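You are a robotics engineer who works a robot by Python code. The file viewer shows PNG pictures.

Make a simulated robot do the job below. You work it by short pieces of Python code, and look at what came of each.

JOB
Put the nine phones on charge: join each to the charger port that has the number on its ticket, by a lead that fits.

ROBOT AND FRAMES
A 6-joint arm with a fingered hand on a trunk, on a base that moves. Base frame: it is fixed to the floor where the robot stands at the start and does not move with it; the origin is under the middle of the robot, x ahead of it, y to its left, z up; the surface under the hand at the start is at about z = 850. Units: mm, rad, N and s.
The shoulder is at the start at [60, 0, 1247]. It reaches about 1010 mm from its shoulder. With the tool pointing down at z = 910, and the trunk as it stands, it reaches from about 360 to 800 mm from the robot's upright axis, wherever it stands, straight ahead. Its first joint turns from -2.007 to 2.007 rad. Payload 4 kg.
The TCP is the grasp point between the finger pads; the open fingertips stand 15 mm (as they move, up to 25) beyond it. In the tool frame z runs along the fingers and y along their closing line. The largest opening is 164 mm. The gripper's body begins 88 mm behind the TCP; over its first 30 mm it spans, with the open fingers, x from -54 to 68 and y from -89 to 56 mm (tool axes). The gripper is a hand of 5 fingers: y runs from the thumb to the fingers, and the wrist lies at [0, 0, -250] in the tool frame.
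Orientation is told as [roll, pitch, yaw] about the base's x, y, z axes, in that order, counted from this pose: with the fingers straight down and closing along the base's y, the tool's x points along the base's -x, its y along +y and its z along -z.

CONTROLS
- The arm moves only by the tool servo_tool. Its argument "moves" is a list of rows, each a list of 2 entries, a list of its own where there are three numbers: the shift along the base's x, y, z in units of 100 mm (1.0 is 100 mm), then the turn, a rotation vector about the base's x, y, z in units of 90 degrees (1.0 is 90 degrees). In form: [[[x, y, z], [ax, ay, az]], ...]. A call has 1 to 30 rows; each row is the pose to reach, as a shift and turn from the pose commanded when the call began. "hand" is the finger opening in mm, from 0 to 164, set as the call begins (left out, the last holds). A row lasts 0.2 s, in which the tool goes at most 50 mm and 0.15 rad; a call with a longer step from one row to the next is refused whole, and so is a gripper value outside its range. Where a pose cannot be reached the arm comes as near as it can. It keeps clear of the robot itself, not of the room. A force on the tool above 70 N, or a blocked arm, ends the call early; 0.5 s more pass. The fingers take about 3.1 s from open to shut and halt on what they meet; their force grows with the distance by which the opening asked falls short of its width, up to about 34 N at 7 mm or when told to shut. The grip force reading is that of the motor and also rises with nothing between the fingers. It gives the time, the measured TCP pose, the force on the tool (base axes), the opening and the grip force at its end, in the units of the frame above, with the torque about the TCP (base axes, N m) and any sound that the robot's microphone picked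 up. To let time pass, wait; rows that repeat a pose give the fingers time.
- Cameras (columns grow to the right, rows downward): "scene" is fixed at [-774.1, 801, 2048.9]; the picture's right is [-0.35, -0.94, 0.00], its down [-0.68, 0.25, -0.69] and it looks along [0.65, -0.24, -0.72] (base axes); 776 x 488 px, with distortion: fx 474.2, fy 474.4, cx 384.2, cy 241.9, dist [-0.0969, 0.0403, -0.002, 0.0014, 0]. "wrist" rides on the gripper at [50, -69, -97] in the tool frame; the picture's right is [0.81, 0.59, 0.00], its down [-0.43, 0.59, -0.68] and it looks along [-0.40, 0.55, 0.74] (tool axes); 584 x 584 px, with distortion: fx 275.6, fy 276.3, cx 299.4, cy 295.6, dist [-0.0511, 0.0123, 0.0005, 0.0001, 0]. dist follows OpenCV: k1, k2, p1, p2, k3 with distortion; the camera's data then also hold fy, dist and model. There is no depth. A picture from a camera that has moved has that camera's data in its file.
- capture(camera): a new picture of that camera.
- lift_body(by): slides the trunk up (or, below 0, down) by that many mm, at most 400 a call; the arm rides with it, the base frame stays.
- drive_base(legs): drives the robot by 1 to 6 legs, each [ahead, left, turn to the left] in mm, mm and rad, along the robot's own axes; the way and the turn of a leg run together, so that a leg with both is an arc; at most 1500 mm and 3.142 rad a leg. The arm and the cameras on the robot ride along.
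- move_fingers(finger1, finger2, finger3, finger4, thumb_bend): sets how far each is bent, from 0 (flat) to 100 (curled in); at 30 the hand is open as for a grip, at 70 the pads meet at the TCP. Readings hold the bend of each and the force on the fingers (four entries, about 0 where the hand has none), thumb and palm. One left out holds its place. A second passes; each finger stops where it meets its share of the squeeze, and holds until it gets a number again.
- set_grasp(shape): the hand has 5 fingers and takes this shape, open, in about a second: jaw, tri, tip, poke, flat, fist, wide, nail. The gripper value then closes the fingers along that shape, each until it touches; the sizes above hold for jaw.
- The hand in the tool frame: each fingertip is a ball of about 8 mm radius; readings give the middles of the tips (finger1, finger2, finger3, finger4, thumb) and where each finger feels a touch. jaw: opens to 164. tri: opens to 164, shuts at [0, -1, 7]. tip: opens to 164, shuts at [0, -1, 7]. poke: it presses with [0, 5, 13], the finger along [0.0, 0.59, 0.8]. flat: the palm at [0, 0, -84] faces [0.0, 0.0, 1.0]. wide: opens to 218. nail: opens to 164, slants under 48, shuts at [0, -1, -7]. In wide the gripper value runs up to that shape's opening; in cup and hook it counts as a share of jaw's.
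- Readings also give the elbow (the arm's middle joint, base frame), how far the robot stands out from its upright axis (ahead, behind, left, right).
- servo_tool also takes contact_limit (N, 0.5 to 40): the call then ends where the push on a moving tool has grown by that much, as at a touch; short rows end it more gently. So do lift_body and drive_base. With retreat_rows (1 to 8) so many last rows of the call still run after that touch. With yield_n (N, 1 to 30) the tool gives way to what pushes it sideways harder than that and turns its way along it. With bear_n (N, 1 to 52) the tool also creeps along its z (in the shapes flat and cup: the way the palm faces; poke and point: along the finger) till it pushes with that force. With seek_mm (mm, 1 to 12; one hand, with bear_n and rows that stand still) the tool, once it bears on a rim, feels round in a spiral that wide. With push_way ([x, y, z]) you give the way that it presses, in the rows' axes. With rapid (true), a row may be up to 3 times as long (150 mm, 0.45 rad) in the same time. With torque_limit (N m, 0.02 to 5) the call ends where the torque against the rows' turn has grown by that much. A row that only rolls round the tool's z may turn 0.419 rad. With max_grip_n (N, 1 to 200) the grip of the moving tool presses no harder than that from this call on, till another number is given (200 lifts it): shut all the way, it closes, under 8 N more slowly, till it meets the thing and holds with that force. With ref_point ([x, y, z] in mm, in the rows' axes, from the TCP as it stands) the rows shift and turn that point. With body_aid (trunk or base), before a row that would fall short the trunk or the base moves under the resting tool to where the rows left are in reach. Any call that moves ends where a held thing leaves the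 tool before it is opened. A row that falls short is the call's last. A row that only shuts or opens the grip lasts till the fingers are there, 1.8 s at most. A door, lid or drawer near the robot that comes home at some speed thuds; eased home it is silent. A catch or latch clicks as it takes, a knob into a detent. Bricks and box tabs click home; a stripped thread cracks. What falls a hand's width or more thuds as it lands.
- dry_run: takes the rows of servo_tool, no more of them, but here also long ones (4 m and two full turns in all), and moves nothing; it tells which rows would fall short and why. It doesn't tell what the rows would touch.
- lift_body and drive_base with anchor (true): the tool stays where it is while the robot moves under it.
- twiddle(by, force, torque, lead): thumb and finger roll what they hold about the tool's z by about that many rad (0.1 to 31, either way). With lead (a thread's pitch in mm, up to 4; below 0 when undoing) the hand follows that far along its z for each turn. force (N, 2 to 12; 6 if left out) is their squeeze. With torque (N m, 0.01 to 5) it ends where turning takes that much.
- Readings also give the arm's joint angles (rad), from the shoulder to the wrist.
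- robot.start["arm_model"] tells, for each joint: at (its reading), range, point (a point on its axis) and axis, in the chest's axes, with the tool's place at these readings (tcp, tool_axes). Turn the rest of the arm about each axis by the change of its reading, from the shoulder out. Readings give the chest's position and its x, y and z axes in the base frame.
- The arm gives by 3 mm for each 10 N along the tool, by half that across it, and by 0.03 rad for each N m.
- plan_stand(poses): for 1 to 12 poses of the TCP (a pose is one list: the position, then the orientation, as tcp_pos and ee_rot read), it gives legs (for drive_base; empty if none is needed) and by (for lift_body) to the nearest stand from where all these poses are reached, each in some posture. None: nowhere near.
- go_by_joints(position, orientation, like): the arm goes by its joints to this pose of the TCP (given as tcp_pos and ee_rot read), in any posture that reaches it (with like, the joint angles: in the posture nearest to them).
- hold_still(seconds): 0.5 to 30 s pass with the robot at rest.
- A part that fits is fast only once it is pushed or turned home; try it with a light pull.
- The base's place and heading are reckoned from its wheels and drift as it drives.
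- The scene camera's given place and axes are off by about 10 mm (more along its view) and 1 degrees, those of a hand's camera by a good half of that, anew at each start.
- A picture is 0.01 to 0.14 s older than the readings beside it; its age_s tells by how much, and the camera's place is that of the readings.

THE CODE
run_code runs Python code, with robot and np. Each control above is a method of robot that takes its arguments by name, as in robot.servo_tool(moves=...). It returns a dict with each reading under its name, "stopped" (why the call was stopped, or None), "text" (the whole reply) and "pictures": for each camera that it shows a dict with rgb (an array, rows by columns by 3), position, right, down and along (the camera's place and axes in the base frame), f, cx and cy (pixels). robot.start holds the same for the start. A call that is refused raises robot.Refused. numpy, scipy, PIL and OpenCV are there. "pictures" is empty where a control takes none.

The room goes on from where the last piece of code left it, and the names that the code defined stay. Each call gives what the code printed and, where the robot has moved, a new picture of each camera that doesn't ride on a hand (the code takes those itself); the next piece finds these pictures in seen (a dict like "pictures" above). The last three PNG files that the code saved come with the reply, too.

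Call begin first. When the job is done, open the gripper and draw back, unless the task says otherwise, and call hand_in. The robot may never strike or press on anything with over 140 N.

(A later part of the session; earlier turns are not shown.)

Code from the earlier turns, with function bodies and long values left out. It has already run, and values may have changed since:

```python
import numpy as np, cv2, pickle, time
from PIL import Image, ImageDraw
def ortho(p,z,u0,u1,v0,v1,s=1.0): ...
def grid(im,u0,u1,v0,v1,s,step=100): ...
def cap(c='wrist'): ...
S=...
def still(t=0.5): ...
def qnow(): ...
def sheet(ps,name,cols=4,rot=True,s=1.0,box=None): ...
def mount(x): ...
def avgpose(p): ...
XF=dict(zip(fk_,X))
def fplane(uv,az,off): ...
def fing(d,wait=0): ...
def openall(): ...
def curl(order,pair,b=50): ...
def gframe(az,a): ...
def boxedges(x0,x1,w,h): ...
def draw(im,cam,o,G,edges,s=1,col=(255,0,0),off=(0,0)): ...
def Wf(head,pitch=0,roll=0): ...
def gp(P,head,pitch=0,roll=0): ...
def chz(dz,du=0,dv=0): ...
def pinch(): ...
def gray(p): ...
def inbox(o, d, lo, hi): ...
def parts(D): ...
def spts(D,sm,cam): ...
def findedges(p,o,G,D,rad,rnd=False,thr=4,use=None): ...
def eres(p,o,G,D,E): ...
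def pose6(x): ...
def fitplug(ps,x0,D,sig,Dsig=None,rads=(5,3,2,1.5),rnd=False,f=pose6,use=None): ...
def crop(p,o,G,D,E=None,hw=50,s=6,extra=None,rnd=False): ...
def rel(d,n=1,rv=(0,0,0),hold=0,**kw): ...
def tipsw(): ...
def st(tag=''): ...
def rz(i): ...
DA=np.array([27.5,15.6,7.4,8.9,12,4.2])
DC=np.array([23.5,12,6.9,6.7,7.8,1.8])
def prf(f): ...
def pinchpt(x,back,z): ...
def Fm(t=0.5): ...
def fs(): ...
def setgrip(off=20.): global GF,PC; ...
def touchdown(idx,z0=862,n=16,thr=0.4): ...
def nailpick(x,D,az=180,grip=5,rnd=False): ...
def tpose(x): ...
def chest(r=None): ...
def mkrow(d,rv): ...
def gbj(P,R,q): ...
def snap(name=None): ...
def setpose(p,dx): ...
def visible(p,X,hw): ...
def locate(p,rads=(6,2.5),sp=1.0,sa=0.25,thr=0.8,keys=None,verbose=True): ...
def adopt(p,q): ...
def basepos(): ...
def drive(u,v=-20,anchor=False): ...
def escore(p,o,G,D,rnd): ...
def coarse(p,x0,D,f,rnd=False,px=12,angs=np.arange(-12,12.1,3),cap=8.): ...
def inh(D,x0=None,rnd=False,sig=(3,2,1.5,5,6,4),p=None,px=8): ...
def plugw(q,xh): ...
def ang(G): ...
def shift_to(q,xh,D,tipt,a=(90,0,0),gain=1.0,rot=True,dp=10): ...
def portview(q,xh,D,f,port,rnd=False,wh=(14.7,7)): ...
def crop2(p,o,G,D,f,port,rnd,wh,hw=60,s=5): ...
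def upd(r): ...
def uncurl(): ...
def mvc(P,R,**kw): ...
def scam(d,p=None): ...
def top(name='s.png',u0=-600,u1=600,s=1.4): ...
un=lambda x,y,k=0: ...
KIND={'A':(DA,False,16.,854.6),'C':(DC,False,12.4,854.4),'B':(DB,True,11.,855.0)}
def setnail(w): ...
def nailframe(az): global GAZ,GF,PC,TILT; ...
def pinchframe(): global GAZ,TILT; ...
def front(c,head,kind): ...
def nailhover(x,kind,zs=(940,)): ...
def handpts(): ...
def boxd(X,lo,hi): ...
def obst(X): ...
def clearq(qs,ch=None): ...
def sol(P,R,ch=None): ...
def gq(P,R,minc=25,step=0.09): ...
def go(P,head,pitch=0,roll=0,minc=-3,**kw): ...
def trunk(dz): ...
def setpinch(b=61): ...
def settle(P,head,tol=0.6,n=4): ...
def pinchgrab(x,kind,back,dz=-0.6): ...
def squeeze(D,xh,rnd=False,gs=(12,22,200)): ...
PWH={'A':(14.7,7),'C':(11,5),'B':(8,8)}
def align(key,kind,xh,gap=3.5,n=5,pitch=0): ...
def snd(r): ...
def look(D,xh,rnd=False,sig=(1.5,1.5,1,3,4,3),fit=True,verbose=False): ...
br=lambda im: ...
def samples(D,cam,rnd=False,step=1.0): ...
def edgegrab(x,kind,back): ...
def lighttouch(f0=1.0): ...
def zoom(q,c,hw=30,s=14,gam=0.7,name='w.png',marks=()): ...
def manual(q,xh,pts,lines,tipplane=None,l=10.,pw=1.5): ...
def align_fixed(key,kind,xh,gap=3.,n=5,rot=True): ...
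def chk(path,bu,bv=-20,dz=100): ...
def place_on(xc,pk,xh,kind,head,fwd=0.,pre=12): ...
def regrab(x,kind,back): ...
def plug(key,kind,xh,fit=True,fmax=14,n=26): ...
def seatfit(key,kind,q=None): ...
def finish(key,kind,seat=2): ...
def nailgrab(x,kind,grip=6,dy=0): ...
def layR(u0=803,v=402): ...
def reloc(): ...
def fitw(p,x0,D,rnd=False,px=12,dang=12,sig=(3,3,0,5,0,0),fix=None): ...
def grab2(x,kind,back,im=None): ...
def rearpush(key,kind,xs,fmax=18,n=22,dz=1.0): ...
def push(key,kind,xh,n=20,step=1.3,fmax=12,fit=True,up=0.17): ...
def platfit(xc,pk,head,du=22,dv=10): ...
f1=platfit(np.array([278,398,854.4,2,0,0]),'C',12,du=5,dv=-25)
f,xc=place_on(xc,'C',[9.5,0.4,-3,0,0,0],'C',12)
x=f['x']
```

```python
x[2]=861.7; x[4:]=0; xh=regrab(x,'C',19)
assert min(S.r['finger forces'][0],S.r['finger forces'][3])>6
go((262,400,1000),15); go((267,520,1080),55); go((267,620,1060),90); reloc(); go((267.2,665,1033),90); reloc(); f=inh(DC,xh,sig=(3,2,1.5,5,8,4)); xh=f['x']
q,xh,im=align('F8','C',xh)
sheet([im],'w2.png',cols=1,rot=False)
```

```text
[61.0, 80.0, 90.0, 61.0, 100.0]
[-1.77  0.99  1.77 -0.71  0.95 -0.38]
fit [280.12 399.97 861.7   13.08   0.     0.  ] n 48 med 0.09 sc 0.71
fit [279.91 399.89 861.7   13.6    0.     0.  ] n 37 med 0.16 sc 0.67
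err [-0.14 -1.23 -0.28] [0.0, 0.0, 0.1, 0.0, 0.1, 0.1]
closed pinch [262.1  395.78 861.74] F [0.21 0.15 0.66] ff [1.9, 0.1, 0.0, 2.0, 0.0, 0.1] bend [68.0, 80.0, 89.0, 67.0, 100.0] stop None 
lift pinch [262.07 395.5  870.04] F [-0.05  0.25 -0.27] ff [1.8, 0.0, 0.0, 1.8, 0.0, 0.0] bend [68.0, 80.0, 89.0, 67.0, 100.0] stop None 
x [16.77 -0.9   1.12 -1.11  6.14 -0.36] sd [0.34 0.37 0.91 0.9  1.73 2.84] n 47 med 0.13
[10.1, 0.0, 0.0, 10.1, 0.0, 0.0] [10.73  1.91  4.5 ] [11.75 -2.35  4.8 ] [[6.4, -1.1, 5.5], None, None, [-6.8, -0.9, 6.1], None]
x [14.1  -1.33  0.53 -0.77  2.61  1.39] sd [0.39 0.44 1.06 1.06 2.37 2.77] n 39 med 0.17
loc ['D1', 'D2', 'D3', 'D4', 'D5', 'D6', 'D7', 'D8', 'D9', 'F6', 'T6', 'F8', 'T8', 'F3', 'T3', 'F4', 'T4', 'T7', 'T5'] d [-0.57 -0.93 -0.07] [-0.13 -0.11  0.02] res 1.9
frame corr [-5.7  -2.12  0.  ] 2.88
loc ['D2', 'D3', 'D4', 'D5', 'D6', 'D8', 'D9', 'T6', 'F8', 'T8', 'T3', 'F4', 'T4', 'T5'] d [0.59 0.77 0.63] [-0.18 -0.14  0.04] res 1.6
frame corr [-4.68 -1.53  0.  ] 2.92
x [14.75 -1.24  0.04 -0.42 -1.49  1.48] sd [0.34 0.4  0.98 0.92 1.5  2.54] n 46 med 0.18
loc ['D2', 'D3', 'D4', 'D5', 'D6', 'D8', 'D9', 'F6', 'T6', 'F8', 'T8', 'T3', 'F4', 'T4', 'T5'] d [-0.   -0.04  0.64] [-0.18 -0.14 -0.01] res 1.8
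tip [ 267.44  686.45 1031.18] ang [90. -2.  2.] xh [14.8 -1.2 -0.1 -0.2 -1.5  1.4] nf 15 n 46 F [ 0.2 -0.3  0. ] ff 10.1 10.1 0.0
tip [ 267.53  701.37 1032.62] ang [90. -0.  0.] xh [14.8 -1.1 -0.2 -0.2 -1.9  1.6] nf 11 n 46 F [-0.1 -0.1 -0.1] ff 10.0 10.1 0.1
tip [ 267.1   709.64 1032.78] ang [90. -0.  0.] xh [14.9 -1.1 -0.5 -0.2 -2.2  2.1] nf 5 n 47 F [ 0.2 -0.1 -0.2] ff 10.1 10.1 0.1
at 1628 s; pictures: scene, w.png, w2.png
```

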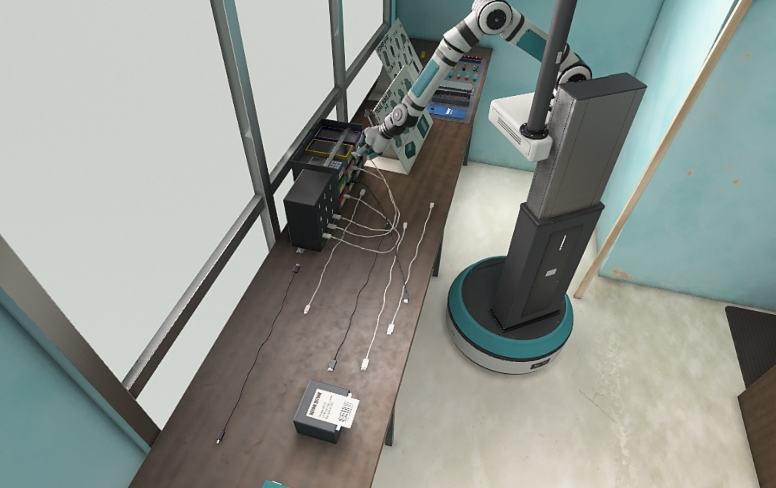

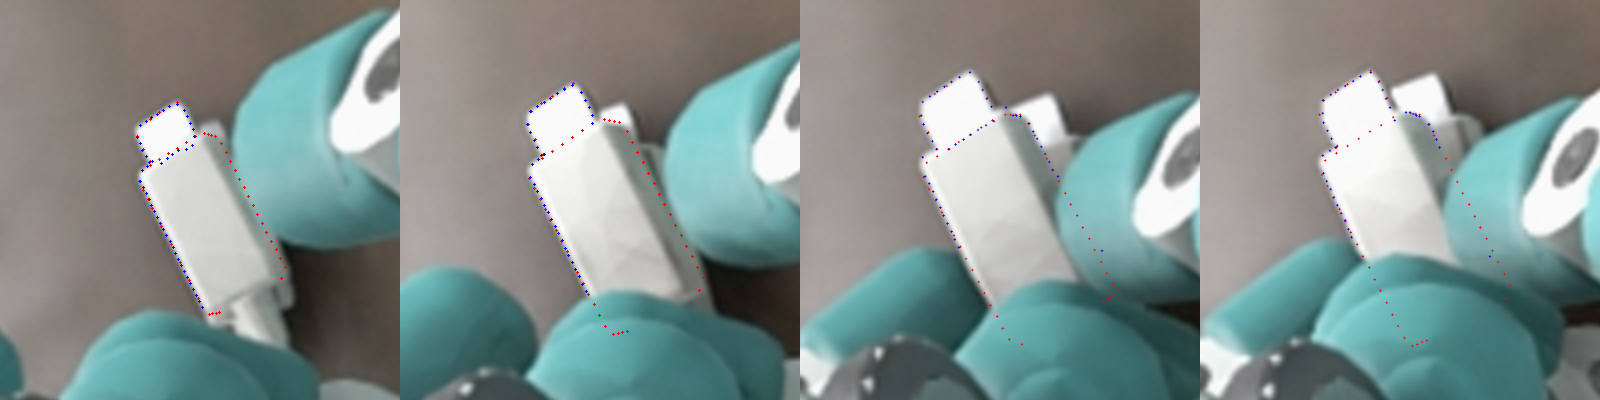

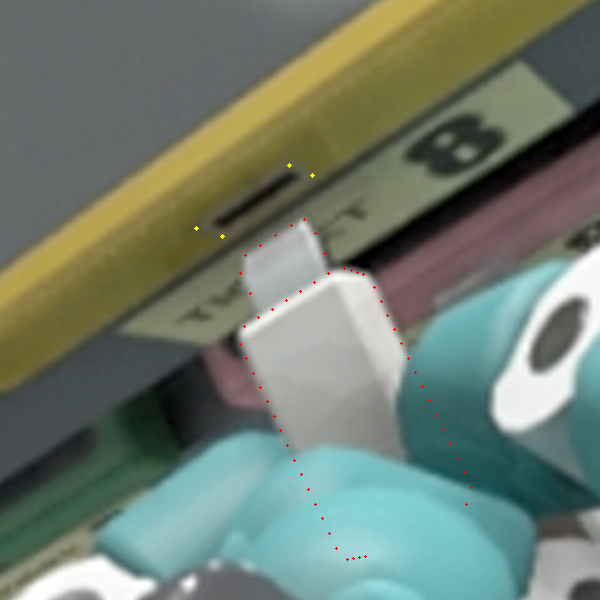

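```python
xh=plug('F8','C',xh)
```

```text
tip [ 266.41  710.47 1033.07] ang [90.  0.  0.] xh [15.  -1.  -0.6 -0.3 -1.5  2.1] nf 9 n 47 F [-0.  -0.3 -0.6] ff 10.1 10.1 0.1
tip [ 266.76  712.11 1032.86] ang [90. -0.  1.] xh [15.  -0.9 -0.8 -0.3 -1.9  2.3] nf 3 n 48 F [-0.   0.2 -0.5] ff 10.0 10.1 0.1
tip [ 266.41  713.25 1032.6 ] ang [90.  0.  0.] xh [14.8 -1.  -0.7 -0.8 -1.2  1.7] nf 6 n 43 F [ 0.1 -0.7 -0.1] ff 10.2 10.2 0.2
tip [ 266.57  713.9  1032.73] ang [90.  1.  0.] xh [14.3 -1.  -0.8 -0.7 -0.3  1.7] nf 7 n 39 F [-0.3 -1.4 -0.3] ff 10.3 10.3 0.1
tip [ 266.62  714.36 1032.89] ang [90.  1.  0.] xh [13.8 -0.9 -0.9 -0.7 -0.2  1.7] nf 6 n 39 F [-0.  -2.1 -0.1] ff 10.3 10.5 0.0
tip [ 267.13  715.99 1033.66] ang [88.  1.  1.] xh [13.2 -1.5 -1.3 -2.3 -0.6  2.7] nf 0 n 35 F [-0.3 -3.2 -0.1] ff 10.6 10.3 0.1
tip [ 266.85  714.75 1032.73] ang [88.  1.  1.] xh [12.7 -1.4 -1.2 -2.5 -0.4  2.5] nf 5 n 36 F [-0.6 -4.2  0.2] ff 10.8 10.5 0.1
tip [ 266.92  714.99 1032.81] ang [87.  1.  1.] xh [12.1 -1.6 -1.2 -3.6 -0.3  2.3] nf 5 n 36 F [-0.4 -5.1 -0.4] ff 11.0 10.7 0.0
tip [ 267.44  716.88 1032.61] ang [86.  1.  0.] xh [11.2 -1.6 -1.3 -4.4 -1.   1.5] nf 0 n 30 F [-0.6 -6.3 -0.6] ff 11.2 10.9 0.1
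tip [ 267.14  715.44 1032.33] ang [86.  1. -0.] xh [10.5 -1.4 -1.3 -4.5 -0.4  1.2] nf 4 n 32 F [-0.8 -7.1 -0.3] ff 11.1 11.2 0.1
tip [ 267.3   715.77 1032.51] ang [86.  0. -0.] xh [10.1 -1.4 -1.5 -4.4 -1.1  1.1] nf 4 n 31 F [-0.9 -7.7 -0.3] ff 11.3 11.2 0.1
tip [ 267.24  716.02 1031.83] ang [86.  1.  0.] xh [ 9.7 -1.5 -1.9 -4.8 -1.   1.9] nf 3 n 29 F [-0.5 -8.9 -0.3] ff 11.7 11.3 0.1
tip [ 267.31  716.22 1031.3 ] ang [85.  1.  0.] xh [ 9.3 -1.7 -2.  -5.6 -1.   1.4] nf 3 n 30 F [-0.4 -8.7 -0.2] ff 12.0 11.3 0.0
tip [ 267.3   716.4  1032.24] ang [85.  4. -1.] xh [ 8.4 -1.6 -1.7 -5.4  2.5  0.5] nf 3 n 28 F [ -0.3 -10.   -0.4] ff 12.3 11.2 0.1
tip [ 267.61  716.7  1032.07] ang [83.  2. -1.] xh [ 7.7 -2.1 -1.9 -7.8  0.5  0.2] nf 3 n 28 F [ -1.4 -10.4  -0.6] ff 12.4 11.8 0.1
   SOUND ['heard: snap']
tip [ 269.05  723.13 1033.29] ang [81.  2. -0.] xh [ 9.2 -2.4 -2.  -9.2 -0.2  1. ] nf 1 n 14 F [-1.5 -4.3 -1.3] ff 9.7 9.3 0.1
SNAP True
seat [-0.24 -6.2  -0.61] [10.7, 0.0, 0.1, 9.1, 0.0, 0.0]
pull [-0.21  1.69 -2.83] [10.1, 0.0, 0.0, 9.2, 0.0, 0.0]
before release [-0.18 -1.12 -1.57]
still touching [0.0, 0.0, 0.1, 2.8, 0.1, 0.1] [None, None, None, [-19.2, -11.7, 14.3], None]
F8 seated [ 267.4   713.44 1032.73   81.16   -2.18    1.28] n 46 med 0.12
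at 1665 s; pictures: scene, w2.png, s.png
```

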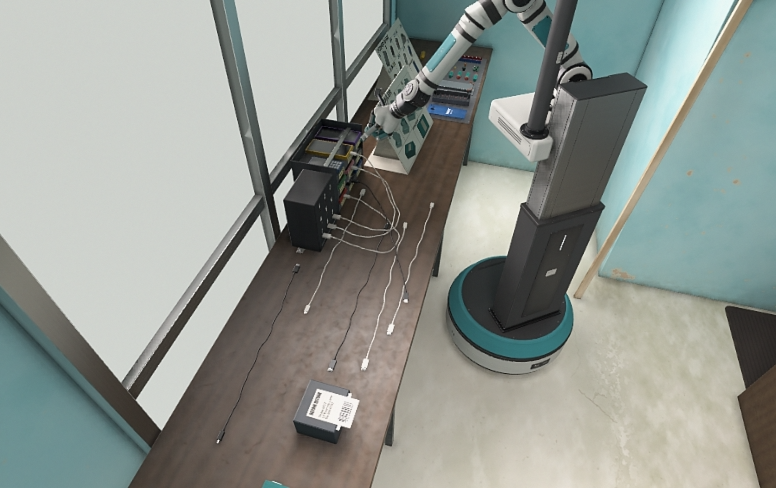

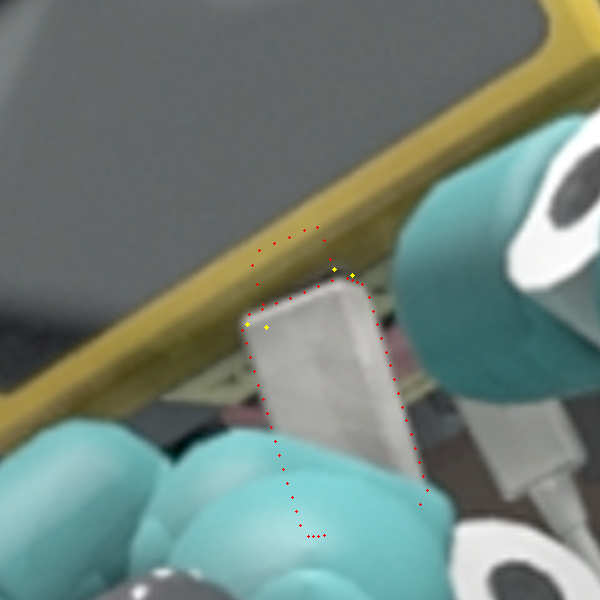

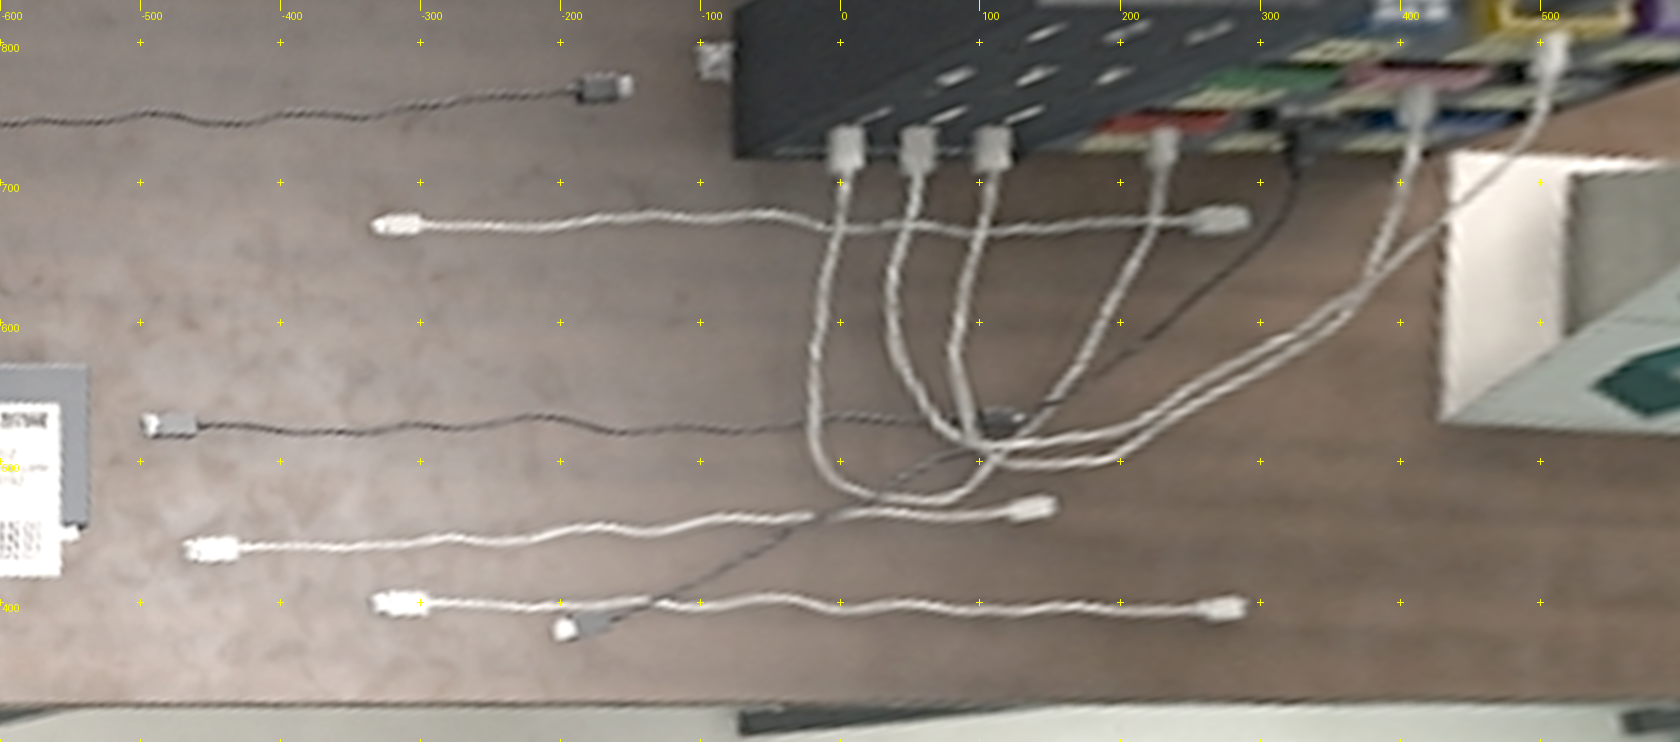

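```python
def repress(key,kind,fp=8,yaw0=None):
    D,rnd,w,_=KIND[kind]; port=XF[key]; back={'A':21,'C':19,'B':19}[kind]
    fing({0:61,3:61}); go((port[0],688,port[2]+24),90); reloc(); q,f=seatfit(key,kind); xs=f['x']
    P=pinchpt(xs,back,port[2]+0.3); go(P+[0,0,8],90); go(P,90,contact_limit=3); settle(P,90); st('at')
    rel((0,0,0),1,max_grip_n=6); fing({0:74,3:74},1); st('closed')
    du=port[0]-P[0]
    if abs(du)>0.7: rel((du,0.8,0),3,hold=1); st('shifted')
    rel((0,1.0,0),1,max_grip_n=12); fing({0:76,3:76},1); rel((0,1.5,0),1,max_grip_n=200); fing({0:76,3:76},1); st('sq'); S.snap=False
    for k in range(10):
        rel((0,1.5,0.15),2,hold=1); F=Fm()
        if F[1]<-fp or max(S.r['finger forces'][i] for i in (1,2,4))>1.5: break
    print(F,S.r['finger forces'])
    for k in range(10):
        rel((0,-1.7,-0.15),2,hold=1); F=Fm()
        if F[1]>-2.5: break
    print(F); fing({0:62,3:62},0.5); print(S.r['finger forces']); rel((0,-8,16),3,contact_limit=3); q,f=seatfit(key,kind)
    sheet([crop2(q,*pose6(f['x']),D,f,port,rnd,PWH[kind])],'w.png',cols=1,rot=False); rel((0,-45,70),4); return f
f=repress('F8','C')
```

```text
loc ['D2', 'D3', 'T1', 'T4', 'T5'] d [-0.11 -0.46  0.15] [-0.27 -0.02  0.03] res 1.5
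frame corr [-4.46 -2.11  0.  ] 2.94
F8 seated [ 267.08  713.28 1032.75   81.26   -2.85    1.48] n 60 med 0.11
at pinch [ 264.65  694.48 1033.48] F [ 0.06  0.01 -0.04] ff [0.1, 0.0, 0.0, 0.1, 0.1, 0.0] bend [61.0, 83.0, 92.0, 61.0, 100.0] stop None 
closed pinch [ 265.07  695.2  1033.66] F [-0.02 -0.02  0.09] ff [0.0, 0.0, 0.0, 0.3, 0.0, 0.1] bend [66.0, 81.0, 90.0, 66.0, 100.0] stop None 
shifted pinch [ 267.05  696.41 1031.96] F [0.3 0.1 0.4] ff [1.5, 0.1, 0.0, 2.1, 0.1, 0.0] bend [67.0, 81.0, 90.0, 68.0, 100.0] stop None 
sq pinch [ 267.74  698.26 1033.06] F [0.22 0.46 0.56] ff [9.4, 0.0, 0.1, 9.4, 0.0, 0.0] bend [68.0, 82.0, 91.0, 69.0, 100.0] stop None 
[ 0.37 -8.25  0.21] [11.0, 0.1, 0.0, 10.5, 0.0, 0.1]
[ 0.36 -2.49 -0.03]
[0.1, 0.0, 0.0, 0.0, 0.1, 0.0]
F8 seated [ 267.84  713.21 1032.76   92.77    0.08    1.37] n 52 med 0.09
at 1698 s; pictures: scene, w.png
```

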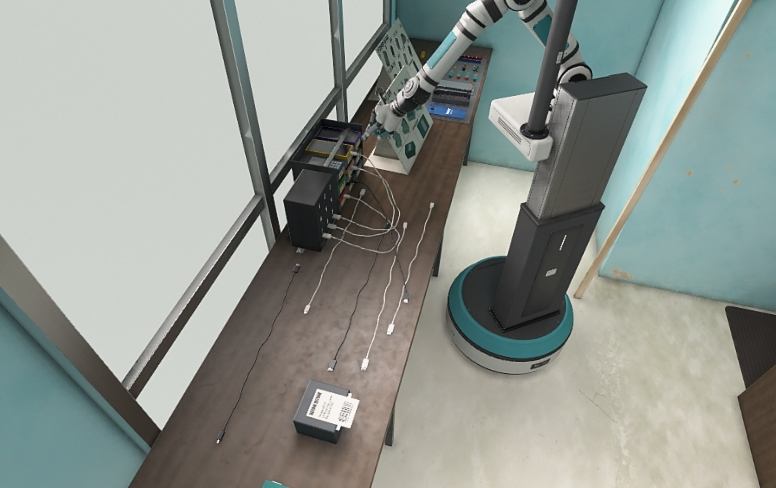

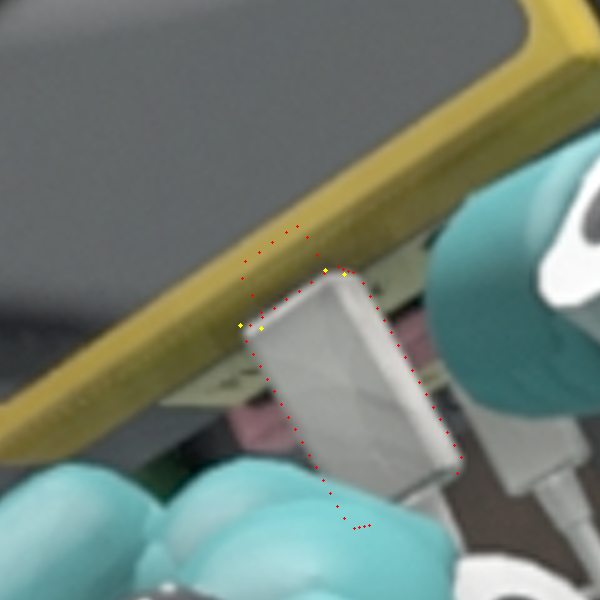

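```python
go((267,560,1120),90); go((200,480,1120),90); setnail(16.); nailframe(0)
gq(*gp((200,440,1100),185)); drive(-200); trunk(60); print(pinch())
x=front((-449,437),183,'A'); go((-440,437,990),195); go((-440,437,925),195); still(); f=fitw(snap(),x,DA,px=20,dang=9); x=f['x']
p=S.last; im=ortho(p,851,-700,-300,320,600,2.5); grid(im,-700,-300,320,600,2.5).save('s.png'); sheet([p],'w2.png',cols=1,s=1.3); sheet([f['im']],'w.png',cols=1,rot=False); print(tipsw())
```

```text
base (array([-201.54,  -12.67,    0.  ]), np.float64(-0.011609794104936684)) None
[-413.54  444.52 1102.89]
fit [-462.61  433.19  854.6   182.22    0.      0.  ] n 80 med 0.20 sc 0.82
[[-537.04  374.11  928.81]
 [-456.1   452.27  925.92]
 [-430.74  459.63  926.28]
 [-321.24  433.02  929.73]
 [-433.11  418.08  925.95]]
at 1730 s; pictures: scene, s.png, w2.png, w.png
```

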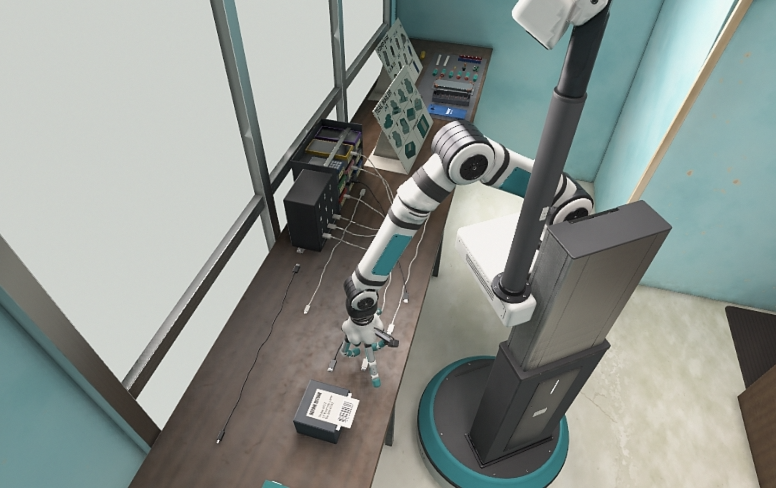

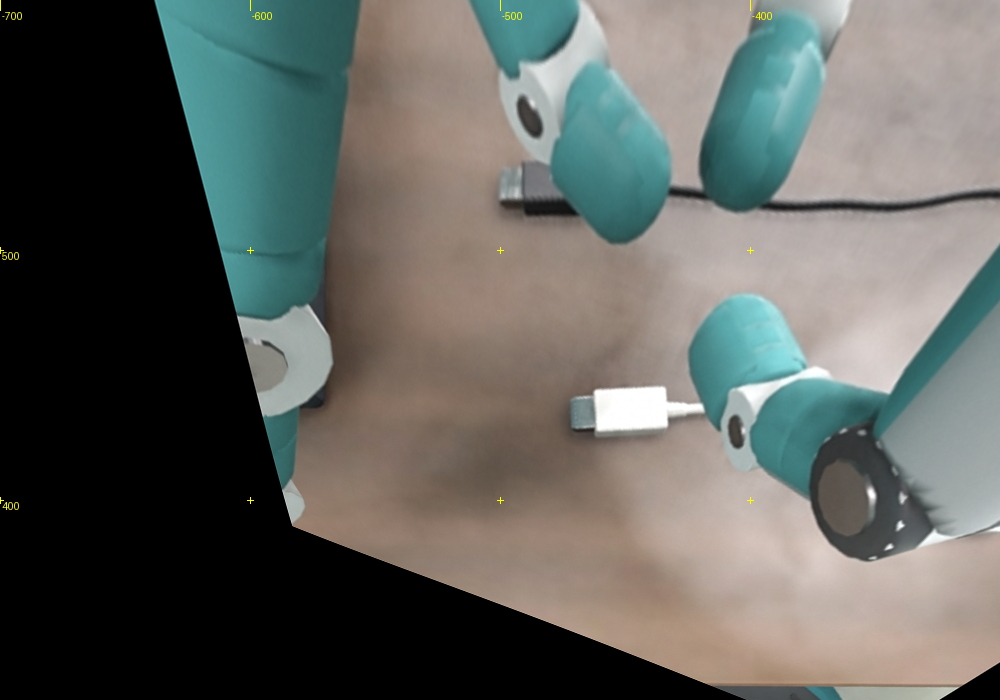

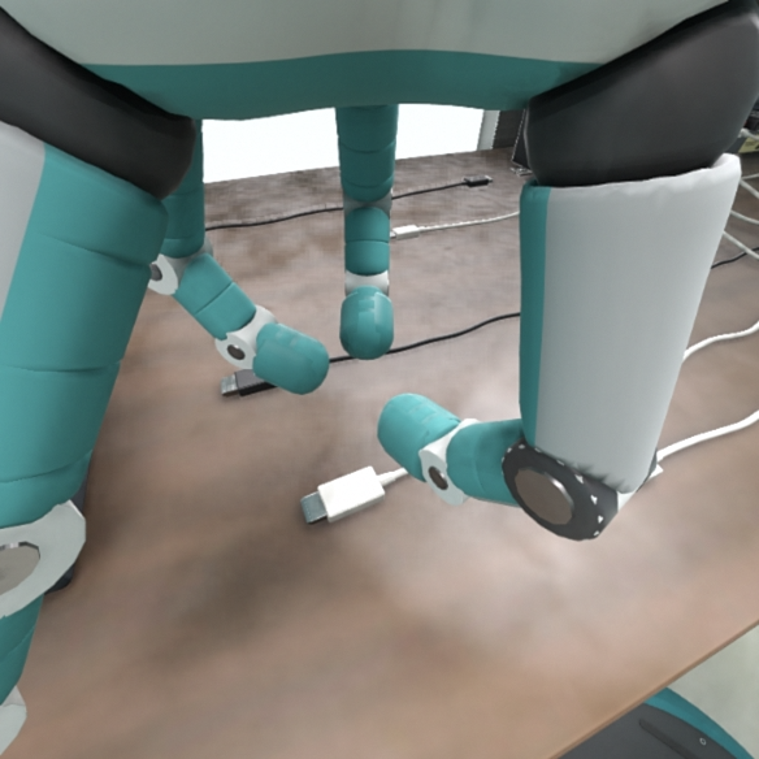

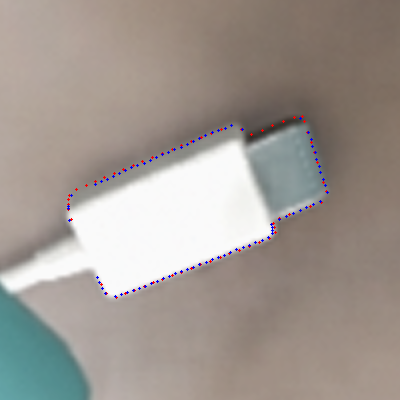

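```python
xh,ims=nailgrab(x,'A',grip=8,dy=8)
go((-445,437,950),184)
for P in [(-450,440,1050),(-450,440,1200)]:
    go(P,180,dp=15); still(); print(pinch(),Fm(),S.r['finger forces'])
upd(robot.lift_body(by=float(1246+205-S.r['chest position'][2]))); top()
```

```text
fit [-462.98  433.43  854.6   182.46    0.      0.  ] n 74 med 0.12 sc 0.70
f1,f4 [[-554.0, 379.0, 868.0], [-334.0, 418.0, 870.0]]
down [-448.4   433.17  858.41] [0.0, 0.1, 0.1, 0.1, 0.1, 0.0]
grip 15.8 [2.5, 3.5, 4.5, 2.3, 8.1, 0.0]
up 15.8 [0.0, 3.7, 4.8, 0.1, 8.4, 0.0] None
x [13.53 -1.44 -2.86 -2.95  2.55 -0.26] sd [0.22 0.44 0.75 0.87 1.32 2.43] n 33 med 0.12
[-450.42  439.07 1048.81] [-0.21 -0.26 -0.01] [0.0, 3.9, 4.6, 0.0, 8.5, 0.1]
[-449.01  441.89 1201.11] [ 0.37  0.34 -0.25] [0.0, 3.9, 4.5, 0.0, 8.3, 0.1]
at 1750 s; pictures: scene, w.png, s.png
```

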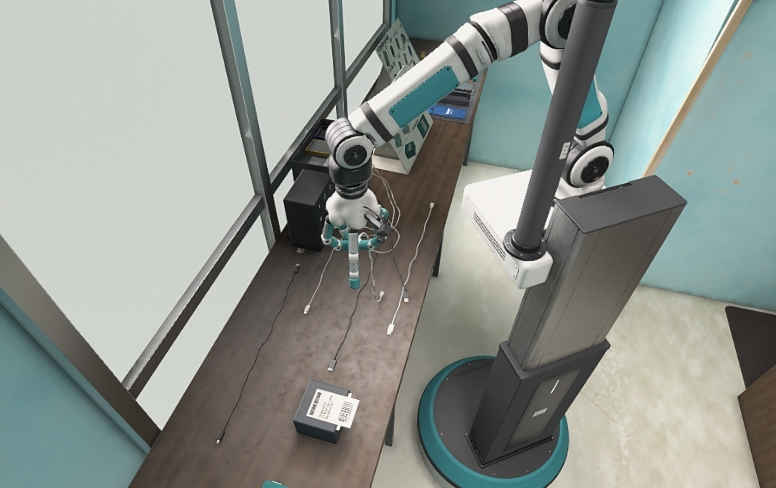

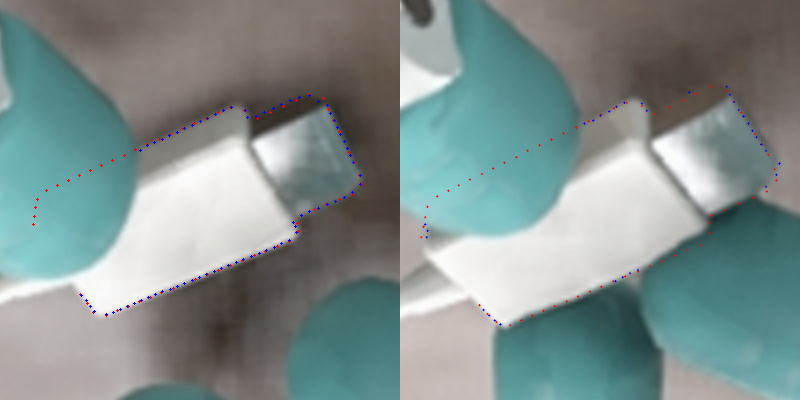

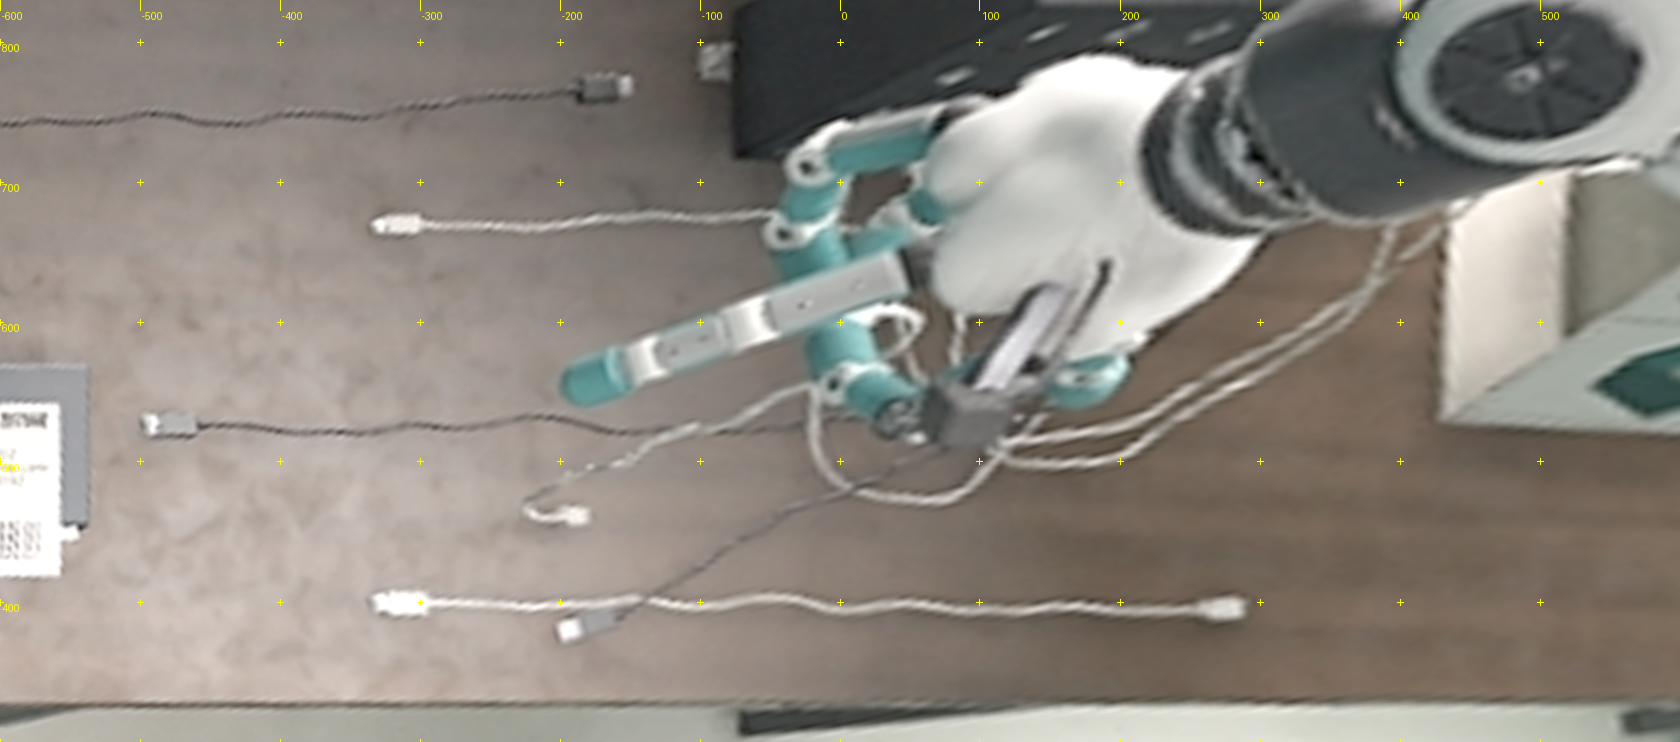

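```python
go((-330,445,1400),180,dp=12); go((-290,445,1467),180,dp=10); still(2)
go((-100,425,1467),180,dp=15); go((100,415,1467),180,dp=15); still(1)
drive(480); still(3); print(pinch(),qnow())
sc=cap('scene'); Image.fromarray(sc['rgb'][0:240,330:570]).resize((720,720),Image.BICUBIC).save('w2.png')
layR(); trunk(100); top('s.png',-200,1000,1.3)
f1=fitw(snap(),xc,DC,px=20,dang=6); sheet([f1['im']],'w.png',cols=1,rot=False)
```

```text
base (array([480.32, -19.11,   0.  ]), np.float64(-0.002609794104936683)) None
[ 778.53  418.56 1467.71] [-0.39  0.1   1.78 -0.    1.26 -0.57]
fit [279.91 392.06 854.4    2.49   0.     0.  ] n 78 med 0.20 sc 0.89
at 1795 s; pictures: scene, w2.png, s.png, w.png
```

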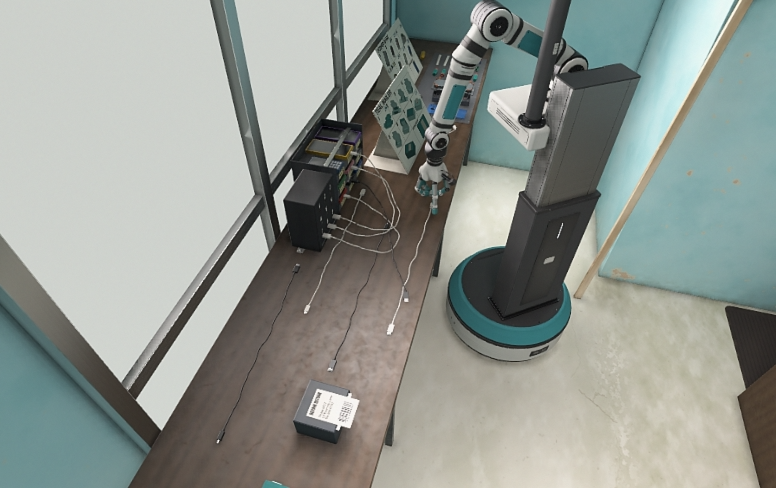

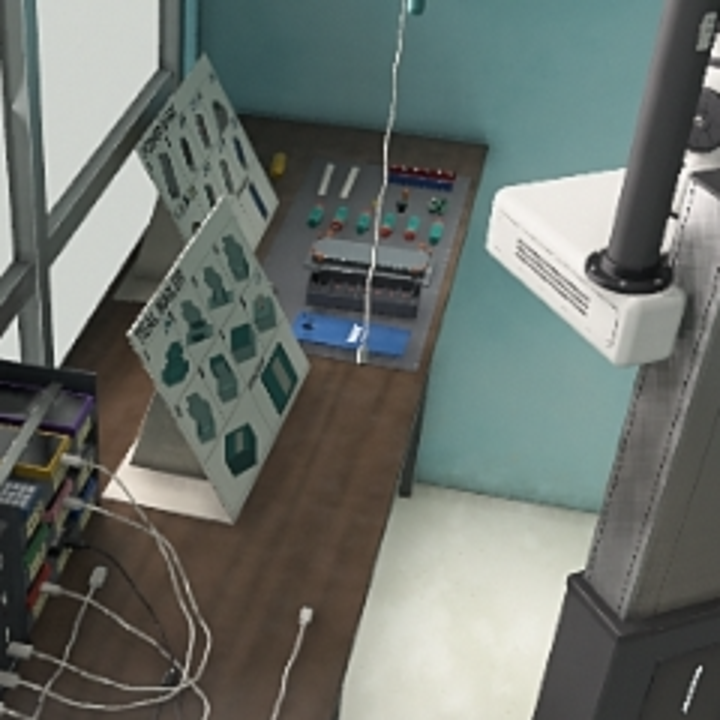

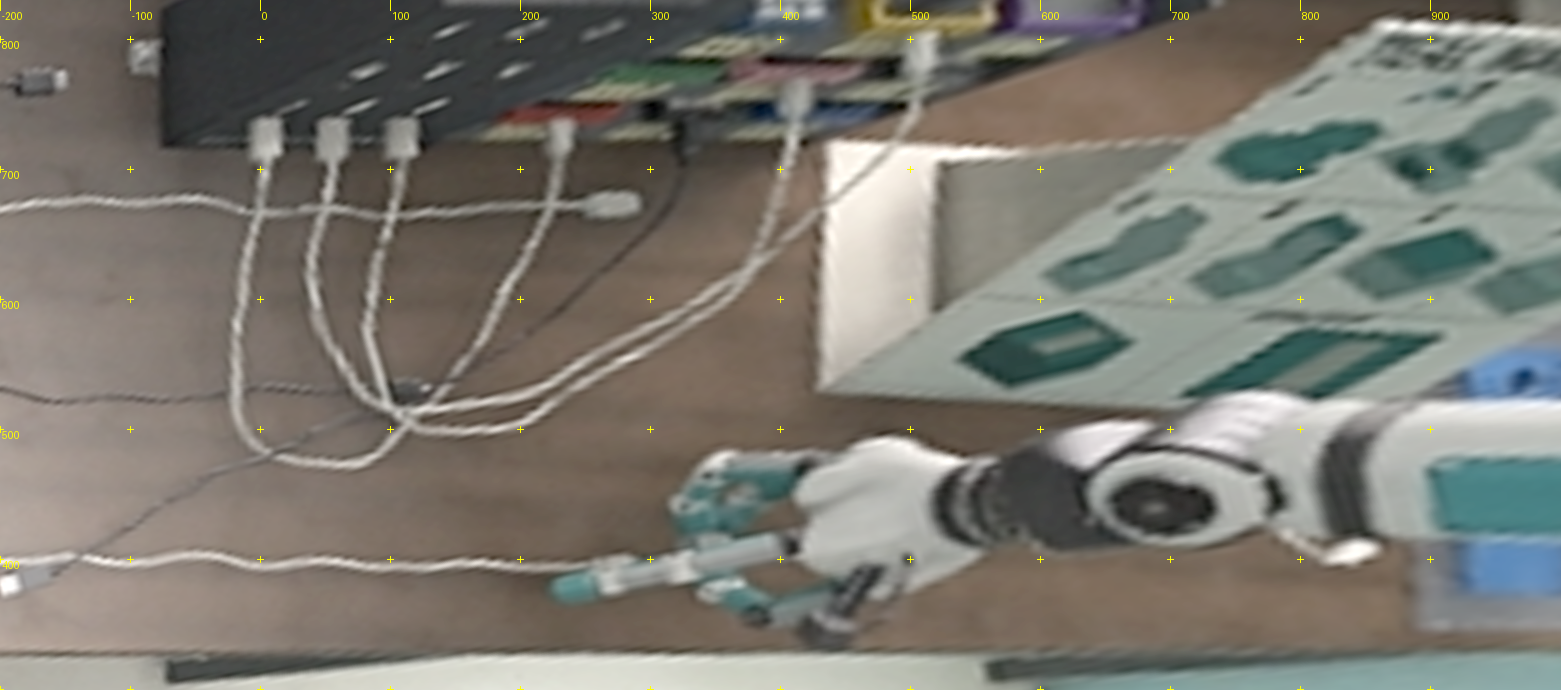

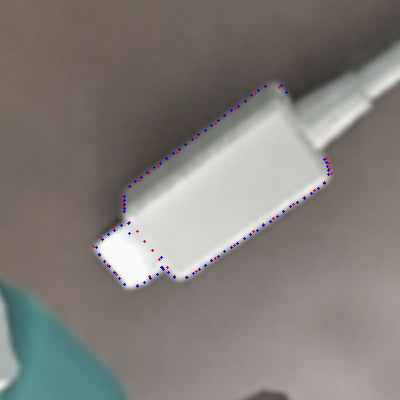

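```python
p=S.last; xc=f1['x']; f=inh(DA,xh,sig=(2,1,1,4,4,4),px=5); xh=f['x']; xh[1]*=0.5
im=ortho(p,852,200,900,320,560,1.6); grid(im,200,900,320,560,1.6).save('s.png')
f,xc=place_on(xc,'C',xh,'A',184,pre=0); x=f['x']; im0=f['im']
sheet([im0],'w.png',cols=1,rot=False); sheet([S.last],'w2.png',cols=1,s=1.2)
```

```text
x [13.13 -1.5  -3.22 -1.55  3.17 -1.19] sd [0.18 0.44 0.63 0.72 0.87 2.07] n 42 med 0.15
fit [279.46 391.94 854.4    1.44   0.     0.  ] n 32 med 0.12 sc 0.39
placed at [265.45 391.45 864.1 ] want z 864.6 True
fit [253.24 390.81 862.49 183.53  -3.05  -1.6 ] n 67 med 0.10 sc 0.65
at 1805 s; pictures: scene, s.png, w.png, w2.png
```

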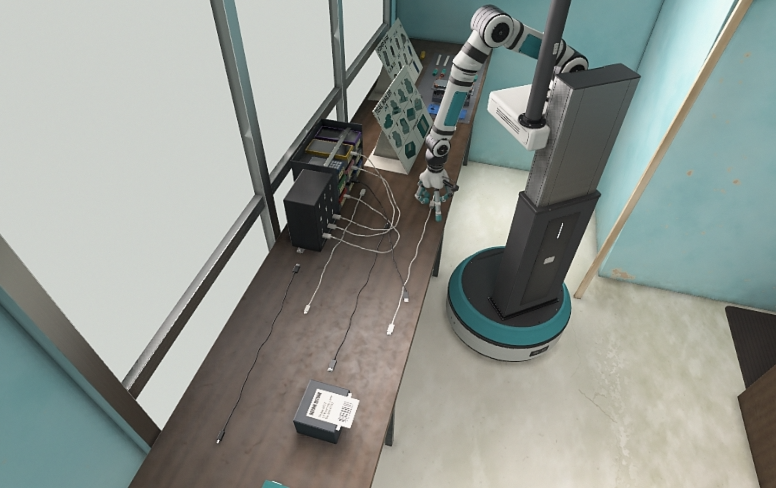

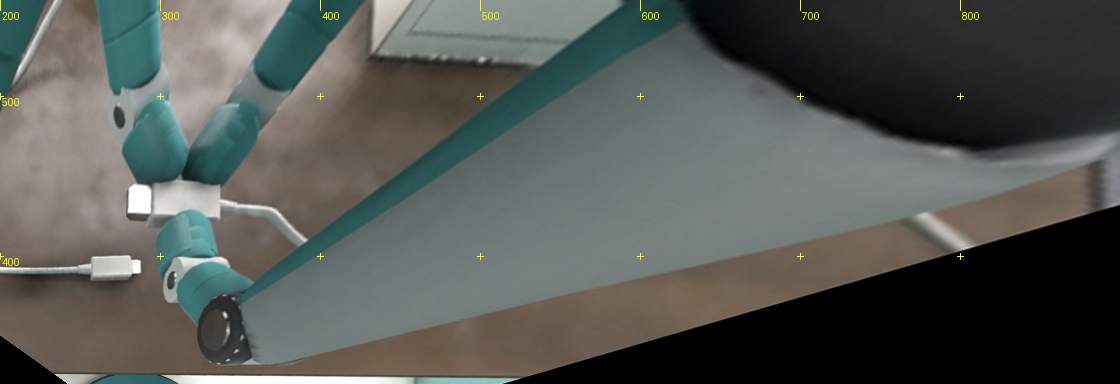

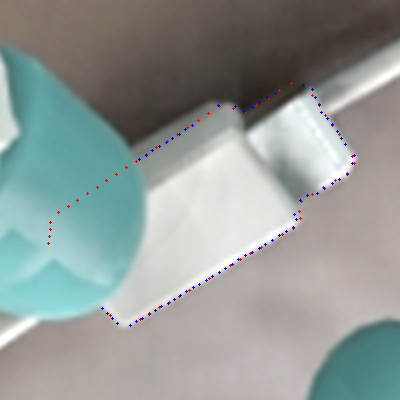

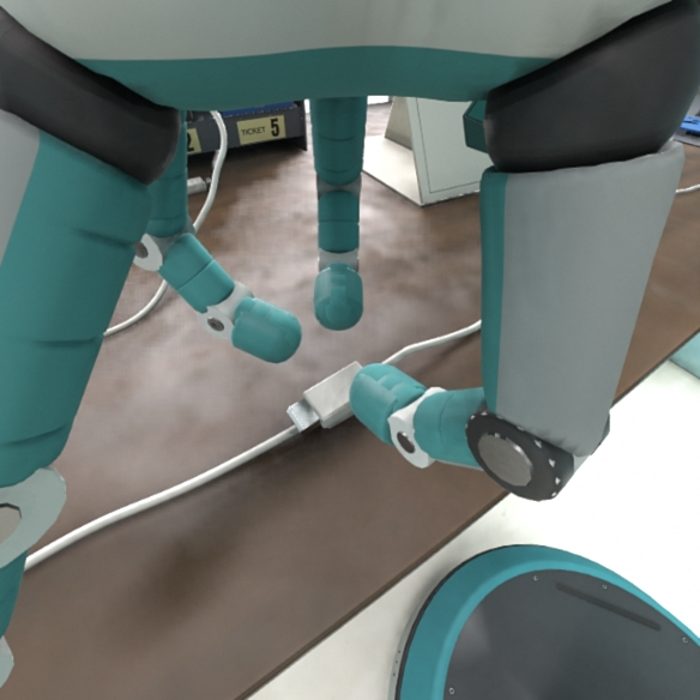

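```python
def takeA(x):
    rel((0,0,90),3); setpinch(); gq(*gp((480,430,1100),150)); drive(-90)
    gq(*gp((70,590,1060),90)); reloc(); go((70,620,1040),90); reloc(); go((70,540,1080),90)
    x=x.copy(); x[:2]=[252,396]; x[2]=861.9; x[4:]=0
    gq(*gp(pinchpt(x,18,950),x[3])); go(pinchpt(x,18,895),x[3]); still(); f=fitw(snap(),x,DA,px=14,dang=6); x=f['x']
    if f['med']<0.25 and f['n']>35: return grab2(x,'A',19,f['im'])
    sheet([f['im']],'w.png',cols=1,rot=False); raise RuntimeError('fit')
xh=takeA(x)
```

```text
[61.0, 79.0, 90.0, 61.0, 100.0]
base (array([-98.36, -15.28,   0.  ]), np.float64(-0.0076097941049366805)) None
loc ['P1', 'D1', 'P2', 'D2', 'D3', 'P4', 'D4', 'P5', 'D5', 'P6', 'D6', 'D7', 'D8', 'D9', 'F3', 'T3'] d [-1.37  3.33  0.74] [-0.22 -0.15  1.03] res 0.8
frame corr [ 4.73 -0.01  0.  ] 3.98
loc ['P1', 'D1', 'P2', 'D2', 'D3', 'P4', 'D4', 'P5', 'D5', 'P6', 'D6', 'D7', 'D8', 'D9', 'F3', 'T3'] d [ 0.65 -0.24  0.03] [-0.28 -0.18 -0.05] res 0.6
frame corr [ 4.8  -0.18  0.  ] 3.92
fit [252.21 395.65 861.9  182.21   0.     0.  ] n 47 med 0.19 sc 0.77
fit [252.51 395.4  861.9  182.19   0.     0.  ] n 49 med 0.13 sc 0.76
err [0.35 0.76 0.95] [0.0, 0.0, 0.0, 0.0, 0.1, 0.0]
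closed pinch [269.86 396.56 861.07] F [-0.27  0.11  0.32] ff [0.8, 0.1, 0.1, 0.8, 0.0, 0.0] bend [66.0, 80.0, 89.0, 66.0, 100.0] stop None 
lift pinch [271.65 396.75 868.37] F [0.31 0.12 0.08] ff [0.8, 0.0, 0.0, 0.7, 0.0, 0.1] bend [66.0, 80.0, 89.0, 66.0, 100.0] stop None 
x [19.11 -1.15 -0.97  0.36 -3.28  3.14] sd [0.31 0.33 0.78 0.65 1.17 2.17] n 61 med 0.10
[9.2, 0.1, 0.1, 9.0, 0.1, 0.0] [12.77  3.41  7.1 ] [14.47 -2.7   7.2 ] [[7.8, -1.4, 6.1], None, None, [-8.0, -1.2, 6.7], None]
x [15.64 -1.63 -2.31 -0.02 -8.08  5.54] sd [0.37 0.43 1.02 0.79 1.19 2.04] n 52 med 0.11
at 1864 s; pictures: scene, w.png
```

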